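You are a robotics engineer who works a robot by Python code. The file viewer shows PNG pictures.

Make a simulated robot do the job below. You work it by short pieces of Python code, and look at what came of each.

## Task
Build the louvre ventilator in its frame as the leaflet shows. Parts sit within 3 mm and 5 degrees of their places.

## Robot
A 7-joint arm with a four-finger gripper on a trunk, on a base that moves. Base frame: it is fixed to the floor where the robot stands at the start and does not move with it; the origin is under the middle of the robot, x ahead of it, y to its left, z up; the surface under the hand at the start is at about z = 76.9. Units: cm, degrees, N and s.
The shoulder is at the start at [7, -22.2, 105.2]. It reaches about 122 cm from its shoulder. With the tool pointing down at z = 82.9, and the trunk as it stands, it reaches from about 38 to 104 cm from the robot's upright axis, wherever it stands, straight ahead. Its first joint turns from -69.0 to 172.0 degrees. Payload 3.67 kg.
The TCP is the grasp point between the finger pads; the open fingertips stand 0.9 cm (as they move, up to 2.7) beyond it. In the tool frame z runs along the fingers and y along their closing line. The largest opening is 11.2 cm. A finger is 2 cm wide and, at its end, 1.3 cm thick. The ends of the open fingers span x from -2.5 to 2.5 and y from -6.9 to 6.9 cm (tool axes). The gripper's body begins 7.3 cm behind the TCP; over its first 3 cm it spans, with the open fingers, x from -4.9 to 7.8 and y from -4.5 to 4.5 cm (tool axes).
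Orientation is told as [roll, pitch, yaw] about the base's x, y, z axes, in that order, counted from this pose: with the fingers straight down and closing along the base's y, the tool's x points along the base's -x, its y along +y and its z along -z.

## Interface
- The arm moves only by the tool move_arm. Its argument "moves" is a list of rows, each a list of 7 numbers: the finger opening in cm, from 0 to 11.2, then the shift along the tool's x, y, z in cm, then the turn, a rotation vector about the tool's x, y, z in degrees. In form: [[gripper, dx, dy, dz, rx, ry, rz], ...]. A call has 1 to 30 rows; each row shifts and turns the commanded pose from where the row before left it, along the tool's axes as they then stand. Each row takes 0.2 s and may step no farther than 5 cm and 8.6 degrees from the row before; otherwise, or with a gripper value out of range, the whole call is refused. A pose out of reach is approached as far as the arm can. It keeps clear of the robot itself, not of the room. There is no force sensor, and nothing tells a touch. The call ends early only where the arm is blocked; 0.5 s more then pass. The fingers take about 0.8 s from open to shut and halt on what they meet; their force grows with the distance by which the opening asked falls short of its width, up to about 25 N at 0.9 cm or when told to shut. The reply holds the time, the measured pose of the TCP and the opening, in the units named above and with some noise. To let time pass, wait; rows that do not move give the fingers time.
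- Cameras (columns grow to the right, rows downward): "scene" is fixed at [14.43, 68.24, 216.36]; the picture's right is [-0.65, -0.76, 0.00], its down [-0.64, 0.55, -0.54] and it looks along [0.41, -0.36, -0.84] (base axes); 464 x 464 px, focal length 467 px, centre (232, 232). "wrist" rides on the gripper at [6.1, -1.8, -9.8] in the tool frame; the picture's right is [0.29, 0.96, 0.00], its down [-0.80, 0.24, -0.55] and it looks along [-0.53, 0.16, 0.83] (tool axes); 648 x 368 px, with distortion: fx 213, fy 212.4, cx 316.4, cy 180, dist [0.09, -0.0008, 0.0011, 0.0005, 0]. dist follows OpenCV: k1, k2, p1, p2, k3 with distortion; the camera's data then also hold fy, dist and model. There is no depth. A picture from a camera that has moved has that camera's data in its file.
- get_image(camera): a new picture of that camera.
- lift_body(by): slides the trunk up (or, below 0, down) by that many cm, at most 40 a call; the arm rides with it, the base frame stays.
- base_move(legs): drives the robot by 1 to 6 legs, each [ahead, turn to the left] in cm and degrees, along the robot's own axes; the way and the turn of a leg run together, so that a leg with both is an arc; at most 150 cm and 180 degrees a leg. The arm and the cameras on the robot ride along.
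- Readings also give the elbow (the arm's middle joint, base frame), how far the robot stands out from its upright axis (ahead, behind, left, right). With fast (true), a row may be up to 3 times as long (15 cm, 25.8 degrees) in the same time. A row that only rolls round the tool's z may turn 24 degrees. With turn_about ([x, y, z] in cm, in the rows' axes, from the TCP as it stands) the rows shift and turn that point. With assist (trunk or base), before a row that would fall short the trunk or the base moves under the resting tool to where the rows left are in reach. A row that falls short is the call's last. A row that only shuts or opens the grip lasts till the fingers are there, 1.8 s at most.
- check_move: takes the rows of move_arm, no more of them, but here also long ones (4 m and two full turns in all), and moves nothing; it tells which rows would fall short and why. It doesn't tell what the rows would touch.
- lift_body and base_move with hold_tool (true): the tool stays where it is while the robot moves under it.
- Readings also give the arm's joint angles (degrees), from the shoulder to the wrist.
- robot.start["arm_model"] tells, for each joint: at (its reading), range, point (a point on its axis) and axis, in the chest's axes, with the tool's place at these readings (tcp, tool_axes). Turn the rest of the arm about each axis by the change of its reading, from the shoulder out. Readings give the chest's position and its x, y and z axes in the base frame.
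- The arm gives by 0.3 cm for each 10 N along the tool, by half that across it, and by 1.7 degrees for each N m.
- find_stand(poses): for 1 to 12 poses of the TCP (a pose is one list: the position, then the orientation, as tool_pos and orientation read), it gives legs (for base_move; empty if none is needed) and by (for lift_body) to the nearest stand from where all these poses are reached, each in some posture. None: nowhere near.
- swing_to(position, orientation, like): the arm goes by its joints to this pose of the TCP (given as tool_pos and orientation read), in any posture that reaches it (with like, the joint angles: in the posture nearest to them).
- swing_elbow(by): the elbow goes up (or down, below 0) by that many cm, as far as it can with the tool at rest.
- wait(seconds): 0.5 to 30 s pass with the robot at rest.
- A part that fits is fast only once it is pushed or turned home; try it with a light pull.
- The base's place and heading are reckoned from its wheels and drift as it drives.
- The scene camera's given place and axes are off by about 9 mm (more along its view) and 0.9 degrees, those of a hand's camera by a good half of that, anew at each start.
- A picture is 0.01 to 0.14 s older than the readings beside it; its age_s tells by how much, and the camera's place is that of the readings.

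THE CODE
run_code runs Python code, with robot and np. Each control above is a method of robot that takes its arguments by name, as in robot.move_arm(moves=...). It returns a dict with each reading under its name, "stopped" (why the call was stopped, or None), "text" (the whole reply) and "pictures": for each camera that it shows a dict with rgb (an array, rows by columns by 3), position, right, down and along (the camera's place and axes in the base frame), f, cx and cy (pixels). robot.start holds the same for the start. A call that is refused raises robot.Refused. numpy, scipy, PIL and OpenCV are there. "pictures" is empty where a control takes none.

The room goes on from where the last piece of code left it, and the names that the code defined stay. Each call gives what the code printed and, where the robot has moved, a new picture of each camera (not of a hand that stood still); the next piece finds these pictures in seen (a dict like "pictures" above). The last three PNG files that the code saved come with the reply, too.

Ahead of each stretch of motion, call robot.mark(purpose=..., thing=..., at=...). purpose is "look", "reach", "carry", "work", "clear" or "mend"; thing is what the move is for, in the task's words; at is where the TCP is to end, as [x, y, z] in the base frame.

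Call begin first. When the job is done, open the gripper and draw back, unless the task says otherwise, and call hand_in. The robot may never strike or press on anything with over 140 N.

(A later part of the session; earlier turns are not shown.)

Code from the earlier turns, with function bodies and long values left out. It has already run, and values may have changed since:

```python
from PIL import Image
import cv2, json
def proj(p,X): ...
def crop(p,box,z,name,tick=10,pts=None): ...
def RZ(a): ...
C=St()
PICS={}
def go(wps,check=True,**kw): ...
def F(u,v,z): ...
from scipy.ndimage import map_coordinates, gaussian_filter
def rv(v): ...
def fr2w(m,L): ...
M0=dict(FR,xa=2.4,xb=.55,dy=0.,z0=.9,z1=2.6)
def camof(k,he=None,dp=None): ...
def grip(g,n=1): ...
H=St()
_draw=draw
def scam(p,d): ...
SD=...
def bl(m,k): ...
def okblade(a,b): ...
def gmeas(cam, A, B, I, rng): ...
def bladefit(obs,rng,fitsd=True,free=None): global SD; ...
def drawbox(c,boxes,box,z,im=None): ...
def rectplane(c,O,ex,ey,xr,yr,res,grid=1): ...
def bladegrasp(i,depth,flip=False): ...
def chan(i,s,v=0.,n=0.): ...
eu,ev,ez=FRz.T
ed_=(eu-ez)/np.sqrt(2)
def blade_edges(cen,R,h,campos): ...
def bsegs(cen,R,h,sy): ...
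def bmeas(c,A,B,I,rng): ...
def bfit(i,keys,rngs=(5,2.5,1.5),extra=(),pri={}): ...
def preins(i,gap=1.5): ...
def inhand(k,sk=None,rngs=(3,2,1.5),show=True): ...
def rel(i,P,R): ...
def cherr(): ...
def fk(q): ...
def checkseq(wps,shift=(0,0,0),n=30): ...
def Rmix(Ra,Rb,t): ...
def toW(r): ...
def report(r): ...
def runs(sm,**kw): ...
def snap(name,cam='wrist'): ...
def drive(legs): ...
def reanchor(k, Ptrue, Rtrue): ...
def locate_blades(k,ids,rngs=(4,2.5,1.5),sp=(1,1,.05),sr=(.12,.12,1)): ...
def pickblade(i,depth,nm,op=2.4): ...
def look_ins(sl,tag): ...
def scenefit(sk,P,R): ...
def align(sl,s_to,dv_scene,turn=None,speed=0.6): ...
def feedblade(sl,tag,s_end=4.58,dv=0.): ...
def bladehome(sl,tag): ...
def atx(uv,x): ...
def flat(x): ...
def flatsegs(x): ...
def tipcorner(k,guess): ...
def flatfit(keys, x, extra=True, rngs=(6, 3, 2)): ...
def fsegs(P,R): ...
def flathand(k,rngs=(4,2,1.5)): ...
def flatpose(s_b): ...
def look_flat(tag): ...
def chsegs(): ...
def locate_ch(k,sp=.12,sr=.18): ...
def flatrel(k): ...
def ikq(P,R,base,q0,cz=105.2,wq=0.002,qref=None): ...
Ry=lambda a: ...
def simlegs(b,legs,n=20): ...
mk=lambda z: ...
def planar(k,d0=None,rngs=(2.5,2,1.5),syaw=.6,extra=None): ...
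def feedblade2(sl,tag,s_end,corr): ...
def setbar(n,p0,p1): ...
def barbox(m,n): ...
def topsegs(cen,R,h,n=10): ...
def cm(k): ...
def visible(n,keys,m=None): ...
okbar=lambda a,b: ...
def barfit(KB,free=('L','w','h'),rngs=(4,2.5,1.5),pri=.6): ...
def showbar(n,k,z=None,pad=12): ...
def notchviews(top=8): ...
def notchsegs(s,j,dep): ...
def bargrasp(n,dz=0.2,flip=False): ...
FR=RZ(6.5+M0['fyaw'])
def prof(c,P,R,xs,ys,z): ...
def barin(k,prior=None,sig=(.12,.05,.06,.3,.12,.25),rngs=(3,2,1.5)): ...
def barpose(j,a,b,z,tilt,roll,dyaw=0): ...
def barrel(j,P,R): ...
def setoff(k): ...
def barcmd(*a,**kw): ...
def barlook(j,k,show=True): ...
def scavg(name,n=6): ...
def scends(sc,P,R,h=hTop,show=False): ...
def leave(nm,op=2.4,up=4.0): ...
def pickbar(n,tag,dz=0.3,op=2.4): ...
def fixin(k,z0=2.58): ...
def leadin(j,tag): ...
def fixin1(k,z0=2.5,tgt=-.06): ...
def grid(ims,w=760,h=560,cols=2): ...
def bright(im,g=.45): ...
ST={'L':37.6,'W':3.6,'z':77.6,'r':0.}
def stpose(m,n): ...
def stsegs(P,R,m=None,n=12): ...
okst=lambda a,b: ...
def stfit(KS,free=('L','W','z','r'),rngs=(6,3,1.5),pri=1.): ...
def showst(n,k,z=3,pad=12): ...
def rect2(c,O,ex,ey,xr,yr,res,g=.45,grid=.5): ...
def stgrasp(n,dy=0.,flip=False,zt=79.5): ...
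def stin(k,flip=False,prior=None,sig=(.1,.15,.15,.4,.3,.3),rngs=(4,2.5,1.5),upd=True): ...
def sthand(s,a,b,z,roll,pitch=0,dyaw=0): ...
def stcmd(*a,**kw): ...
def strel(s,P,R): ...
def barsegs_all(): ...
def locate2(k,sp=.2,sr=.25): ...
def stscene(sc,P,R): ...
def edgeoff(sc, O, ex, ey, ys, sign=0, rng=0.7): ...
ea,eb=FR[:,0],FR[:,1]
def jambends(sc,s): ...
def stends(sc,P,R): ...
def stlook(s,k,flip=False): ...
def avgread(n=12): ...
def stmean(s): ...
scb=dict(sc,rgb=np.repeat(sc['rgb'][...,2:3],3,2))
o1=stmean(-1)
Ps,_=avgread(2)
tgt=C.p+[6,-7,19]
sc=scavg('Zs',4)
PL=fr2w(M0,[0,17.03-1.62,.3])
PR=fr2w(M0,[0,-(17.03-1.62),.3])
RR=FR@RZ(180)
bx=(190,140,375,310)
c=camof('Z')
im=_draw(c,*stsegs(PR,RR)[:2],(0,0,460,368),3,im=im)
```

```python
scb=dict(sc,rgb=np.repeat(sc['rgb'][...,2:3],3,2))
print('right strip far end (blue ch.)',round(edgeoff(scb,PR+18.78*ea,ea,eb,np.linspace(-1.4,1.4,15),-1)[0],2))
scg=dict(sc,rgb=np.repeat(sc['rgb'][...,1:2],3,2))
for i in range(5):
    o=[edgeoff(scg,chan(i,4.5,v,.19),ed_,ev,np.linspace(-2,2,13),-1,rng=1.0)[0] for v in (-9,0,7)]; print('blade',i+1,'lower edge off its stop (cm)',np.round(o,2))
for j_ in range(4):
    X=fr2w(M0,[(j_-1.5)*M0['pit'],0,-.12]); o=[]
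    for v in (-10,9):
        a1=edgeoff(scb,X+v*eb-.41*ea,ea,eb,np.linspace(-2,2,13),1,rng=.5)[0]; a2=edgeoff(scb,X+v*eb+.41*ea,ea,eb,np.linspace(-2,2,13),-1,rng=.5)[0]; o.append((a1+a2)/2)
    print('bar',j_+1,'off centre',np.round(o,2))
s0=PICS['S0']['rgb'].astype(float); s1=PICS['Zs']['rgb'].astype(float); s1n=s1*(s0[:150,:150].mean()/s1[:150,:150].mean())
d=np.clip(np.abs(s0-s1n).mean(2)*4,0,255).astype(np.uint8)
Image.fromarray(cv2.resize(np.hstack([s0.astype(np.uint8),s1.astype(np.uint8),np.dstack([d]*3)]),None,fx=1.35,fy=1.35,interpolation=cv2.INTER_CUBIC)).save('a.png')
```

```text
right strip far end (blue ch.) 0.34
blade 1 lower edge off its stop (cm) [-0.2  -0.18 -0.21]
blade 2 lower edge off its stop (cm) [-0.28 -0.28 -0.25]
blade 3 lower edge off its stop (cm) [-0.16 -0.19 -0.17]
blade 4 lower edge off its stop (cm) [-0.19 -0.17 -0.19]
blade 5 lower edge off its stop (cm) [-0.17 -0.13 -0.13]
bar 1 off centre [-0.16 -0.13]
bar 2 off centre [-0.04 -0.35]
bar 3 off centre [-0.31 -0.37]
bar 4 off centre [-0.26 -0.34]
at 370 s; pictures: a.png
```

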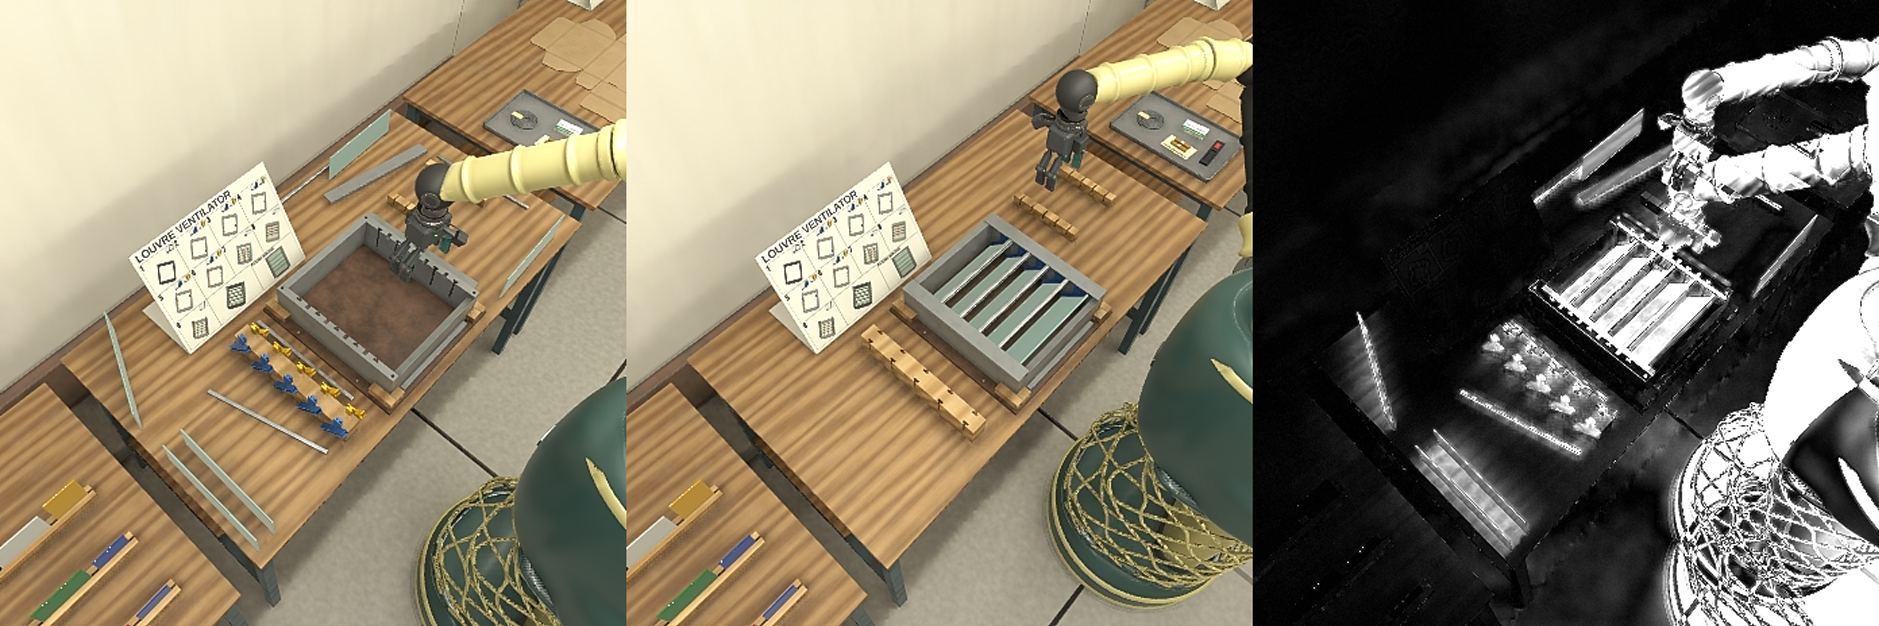

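```python
def edgew(c,O,ex,ey,ys,sign,rng=.6,ch=1):
    xs=np.arange(-.9,.91,.02); o=[]
    for y in ys:
        u=proj(c,O+xs[:,None]*ex+y*ey)
        if u.min()<2 or u[:,0].max()>645 or u[:,1].max()>305: return np.nan
        o.append(map_coordinates(c['rgb'][...,ch].astype(float),[u[:,1],u[:,0]],order=1))
    g=np.convolve(np.gradient(np.mean(o,0)),np.ones(5)/5,'same')*sign; m=np.where(abs(xs)<=rng)[0]; i=m[np.argmax(g[m])]; return round(float(xs[i]),2),round(float(g[i]),1)
for k in ('Sn0','Ra0','Sn3'):
    c=camof(k); print(k)
    for i in range(5): print('  blade',i+1,[edgew(c,chan(i,-4.5,v,-.19),ed_,ev,np.linspace(-1,1,7),1) for v in (-10,-5,0,5,10)])
s4=scam(PICS['Rd0s'],SD); s4g=dict(s4,rgb=np.repeat(s4['rgb'][...,1:2],3,2))
for i in range(5): print('scene, before the bars: blade',i+1,'top edge',np.round([edgeoff(s4g,chan(i,-4.5,v,-.19),ea,ev,np.linspace(-3,3,25),1,rng=.6)[0] for v in (-7,0,7)],2))
print(np.round(edgeoff(scb,PR+18.78*ea,ea,eb,np.linspace(-1.4,1.4,15),-1)[1][::2]))
bx=(255,148,285,178)
Image.fromarray(np.hstack([_draw(sc,*stsegs(PR,RR)[:2],bx,16),crop(sc,bx,16,None),crop(s4,bx,16,None)])).save('a.png')
```

```text
Sn0
  blade 1 [nan, nan, nan, nan, nan]
  blade 2 [nan, nan, nan, nan, nan]
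  blade 3 [nan, nan, nan, nan, nan]
  blade 4 [(-0.14, 7.2), nan, nan, nan, nan]
  blade 5 [nan, nan, nan, nan, nan]
Ra0
  blade 1 [nan, nan, nan, nan, nan]
  blade 2 [nan, nan, nan, nan, nan]
  blade 3 [nan, nan, nan, nan, nan]
  blade 4 [nan, nan, nan, nan, nan]
  blade 5 [nan, nan, nan, nan, (0.3, -0.1)]
Sn3
  blade 1 [nan, nan, nan, nan, nan]
  blade 2 [nan, nan, nan, nan, nan]
  blade 3 [nan, nan, nan, (0.3, 11.9), (0.3, 12.4)]
  blade 4 [nan, (0.06, 7.0), (0.12, 6.3), (0.06, 5.9), (0.58, 0.9)]
  blade 5 [nan, (0.44, 0.8), (0.42, 0.3), (0.16, 0.5), (0.58, 0.2)]
scene, before the bars: blade 1 top edge [-0.04 -0.03 -0.02]
scene, before the bars: blade 2 top edge [-0.03 -0.04 -0.03]
scene, before the bars: blade 3 top edge [-0.03 -0.01 -0.02]
scene, before the bars: blade 4 top edge [-0.03 -0.02 -0.03]
scene, before the bars: blade 5 top edge [-0.03 -0.03 -0.03]
[138. 138. 137. 137. 136. 136. 135. 134. 132. 130. 127. 123. 119. 115. 109. 102.  94.  85.  77.  71.  68.  67.  67.  70.  74.  79.  85.]
at 370 s; pictures: a.png
```

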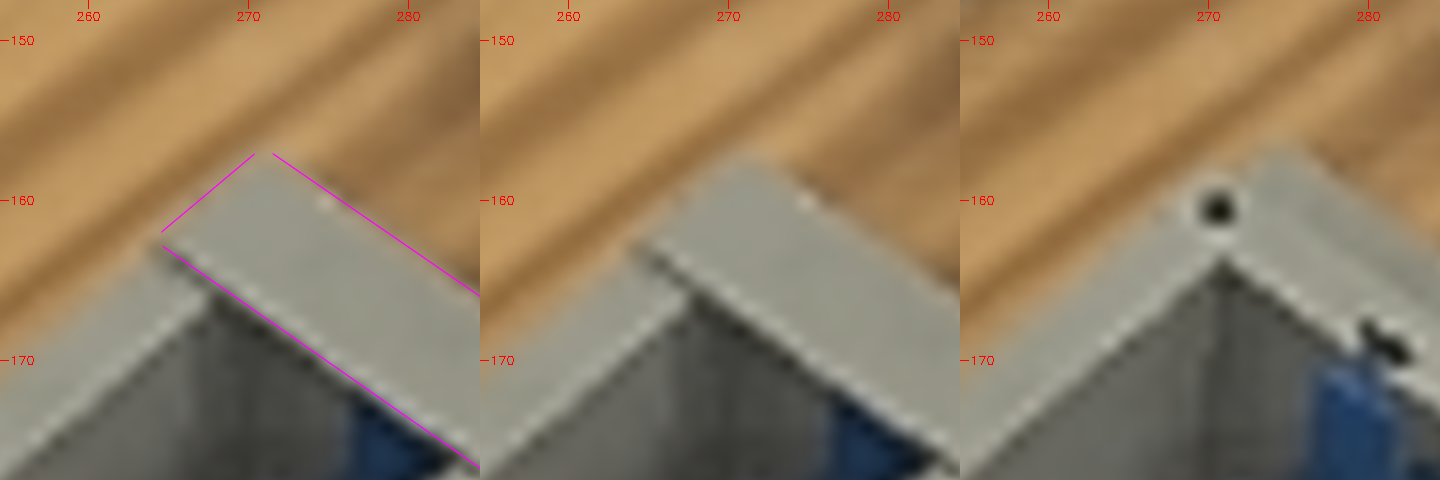

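Request:
hand_in()

```text
Handed in.
```

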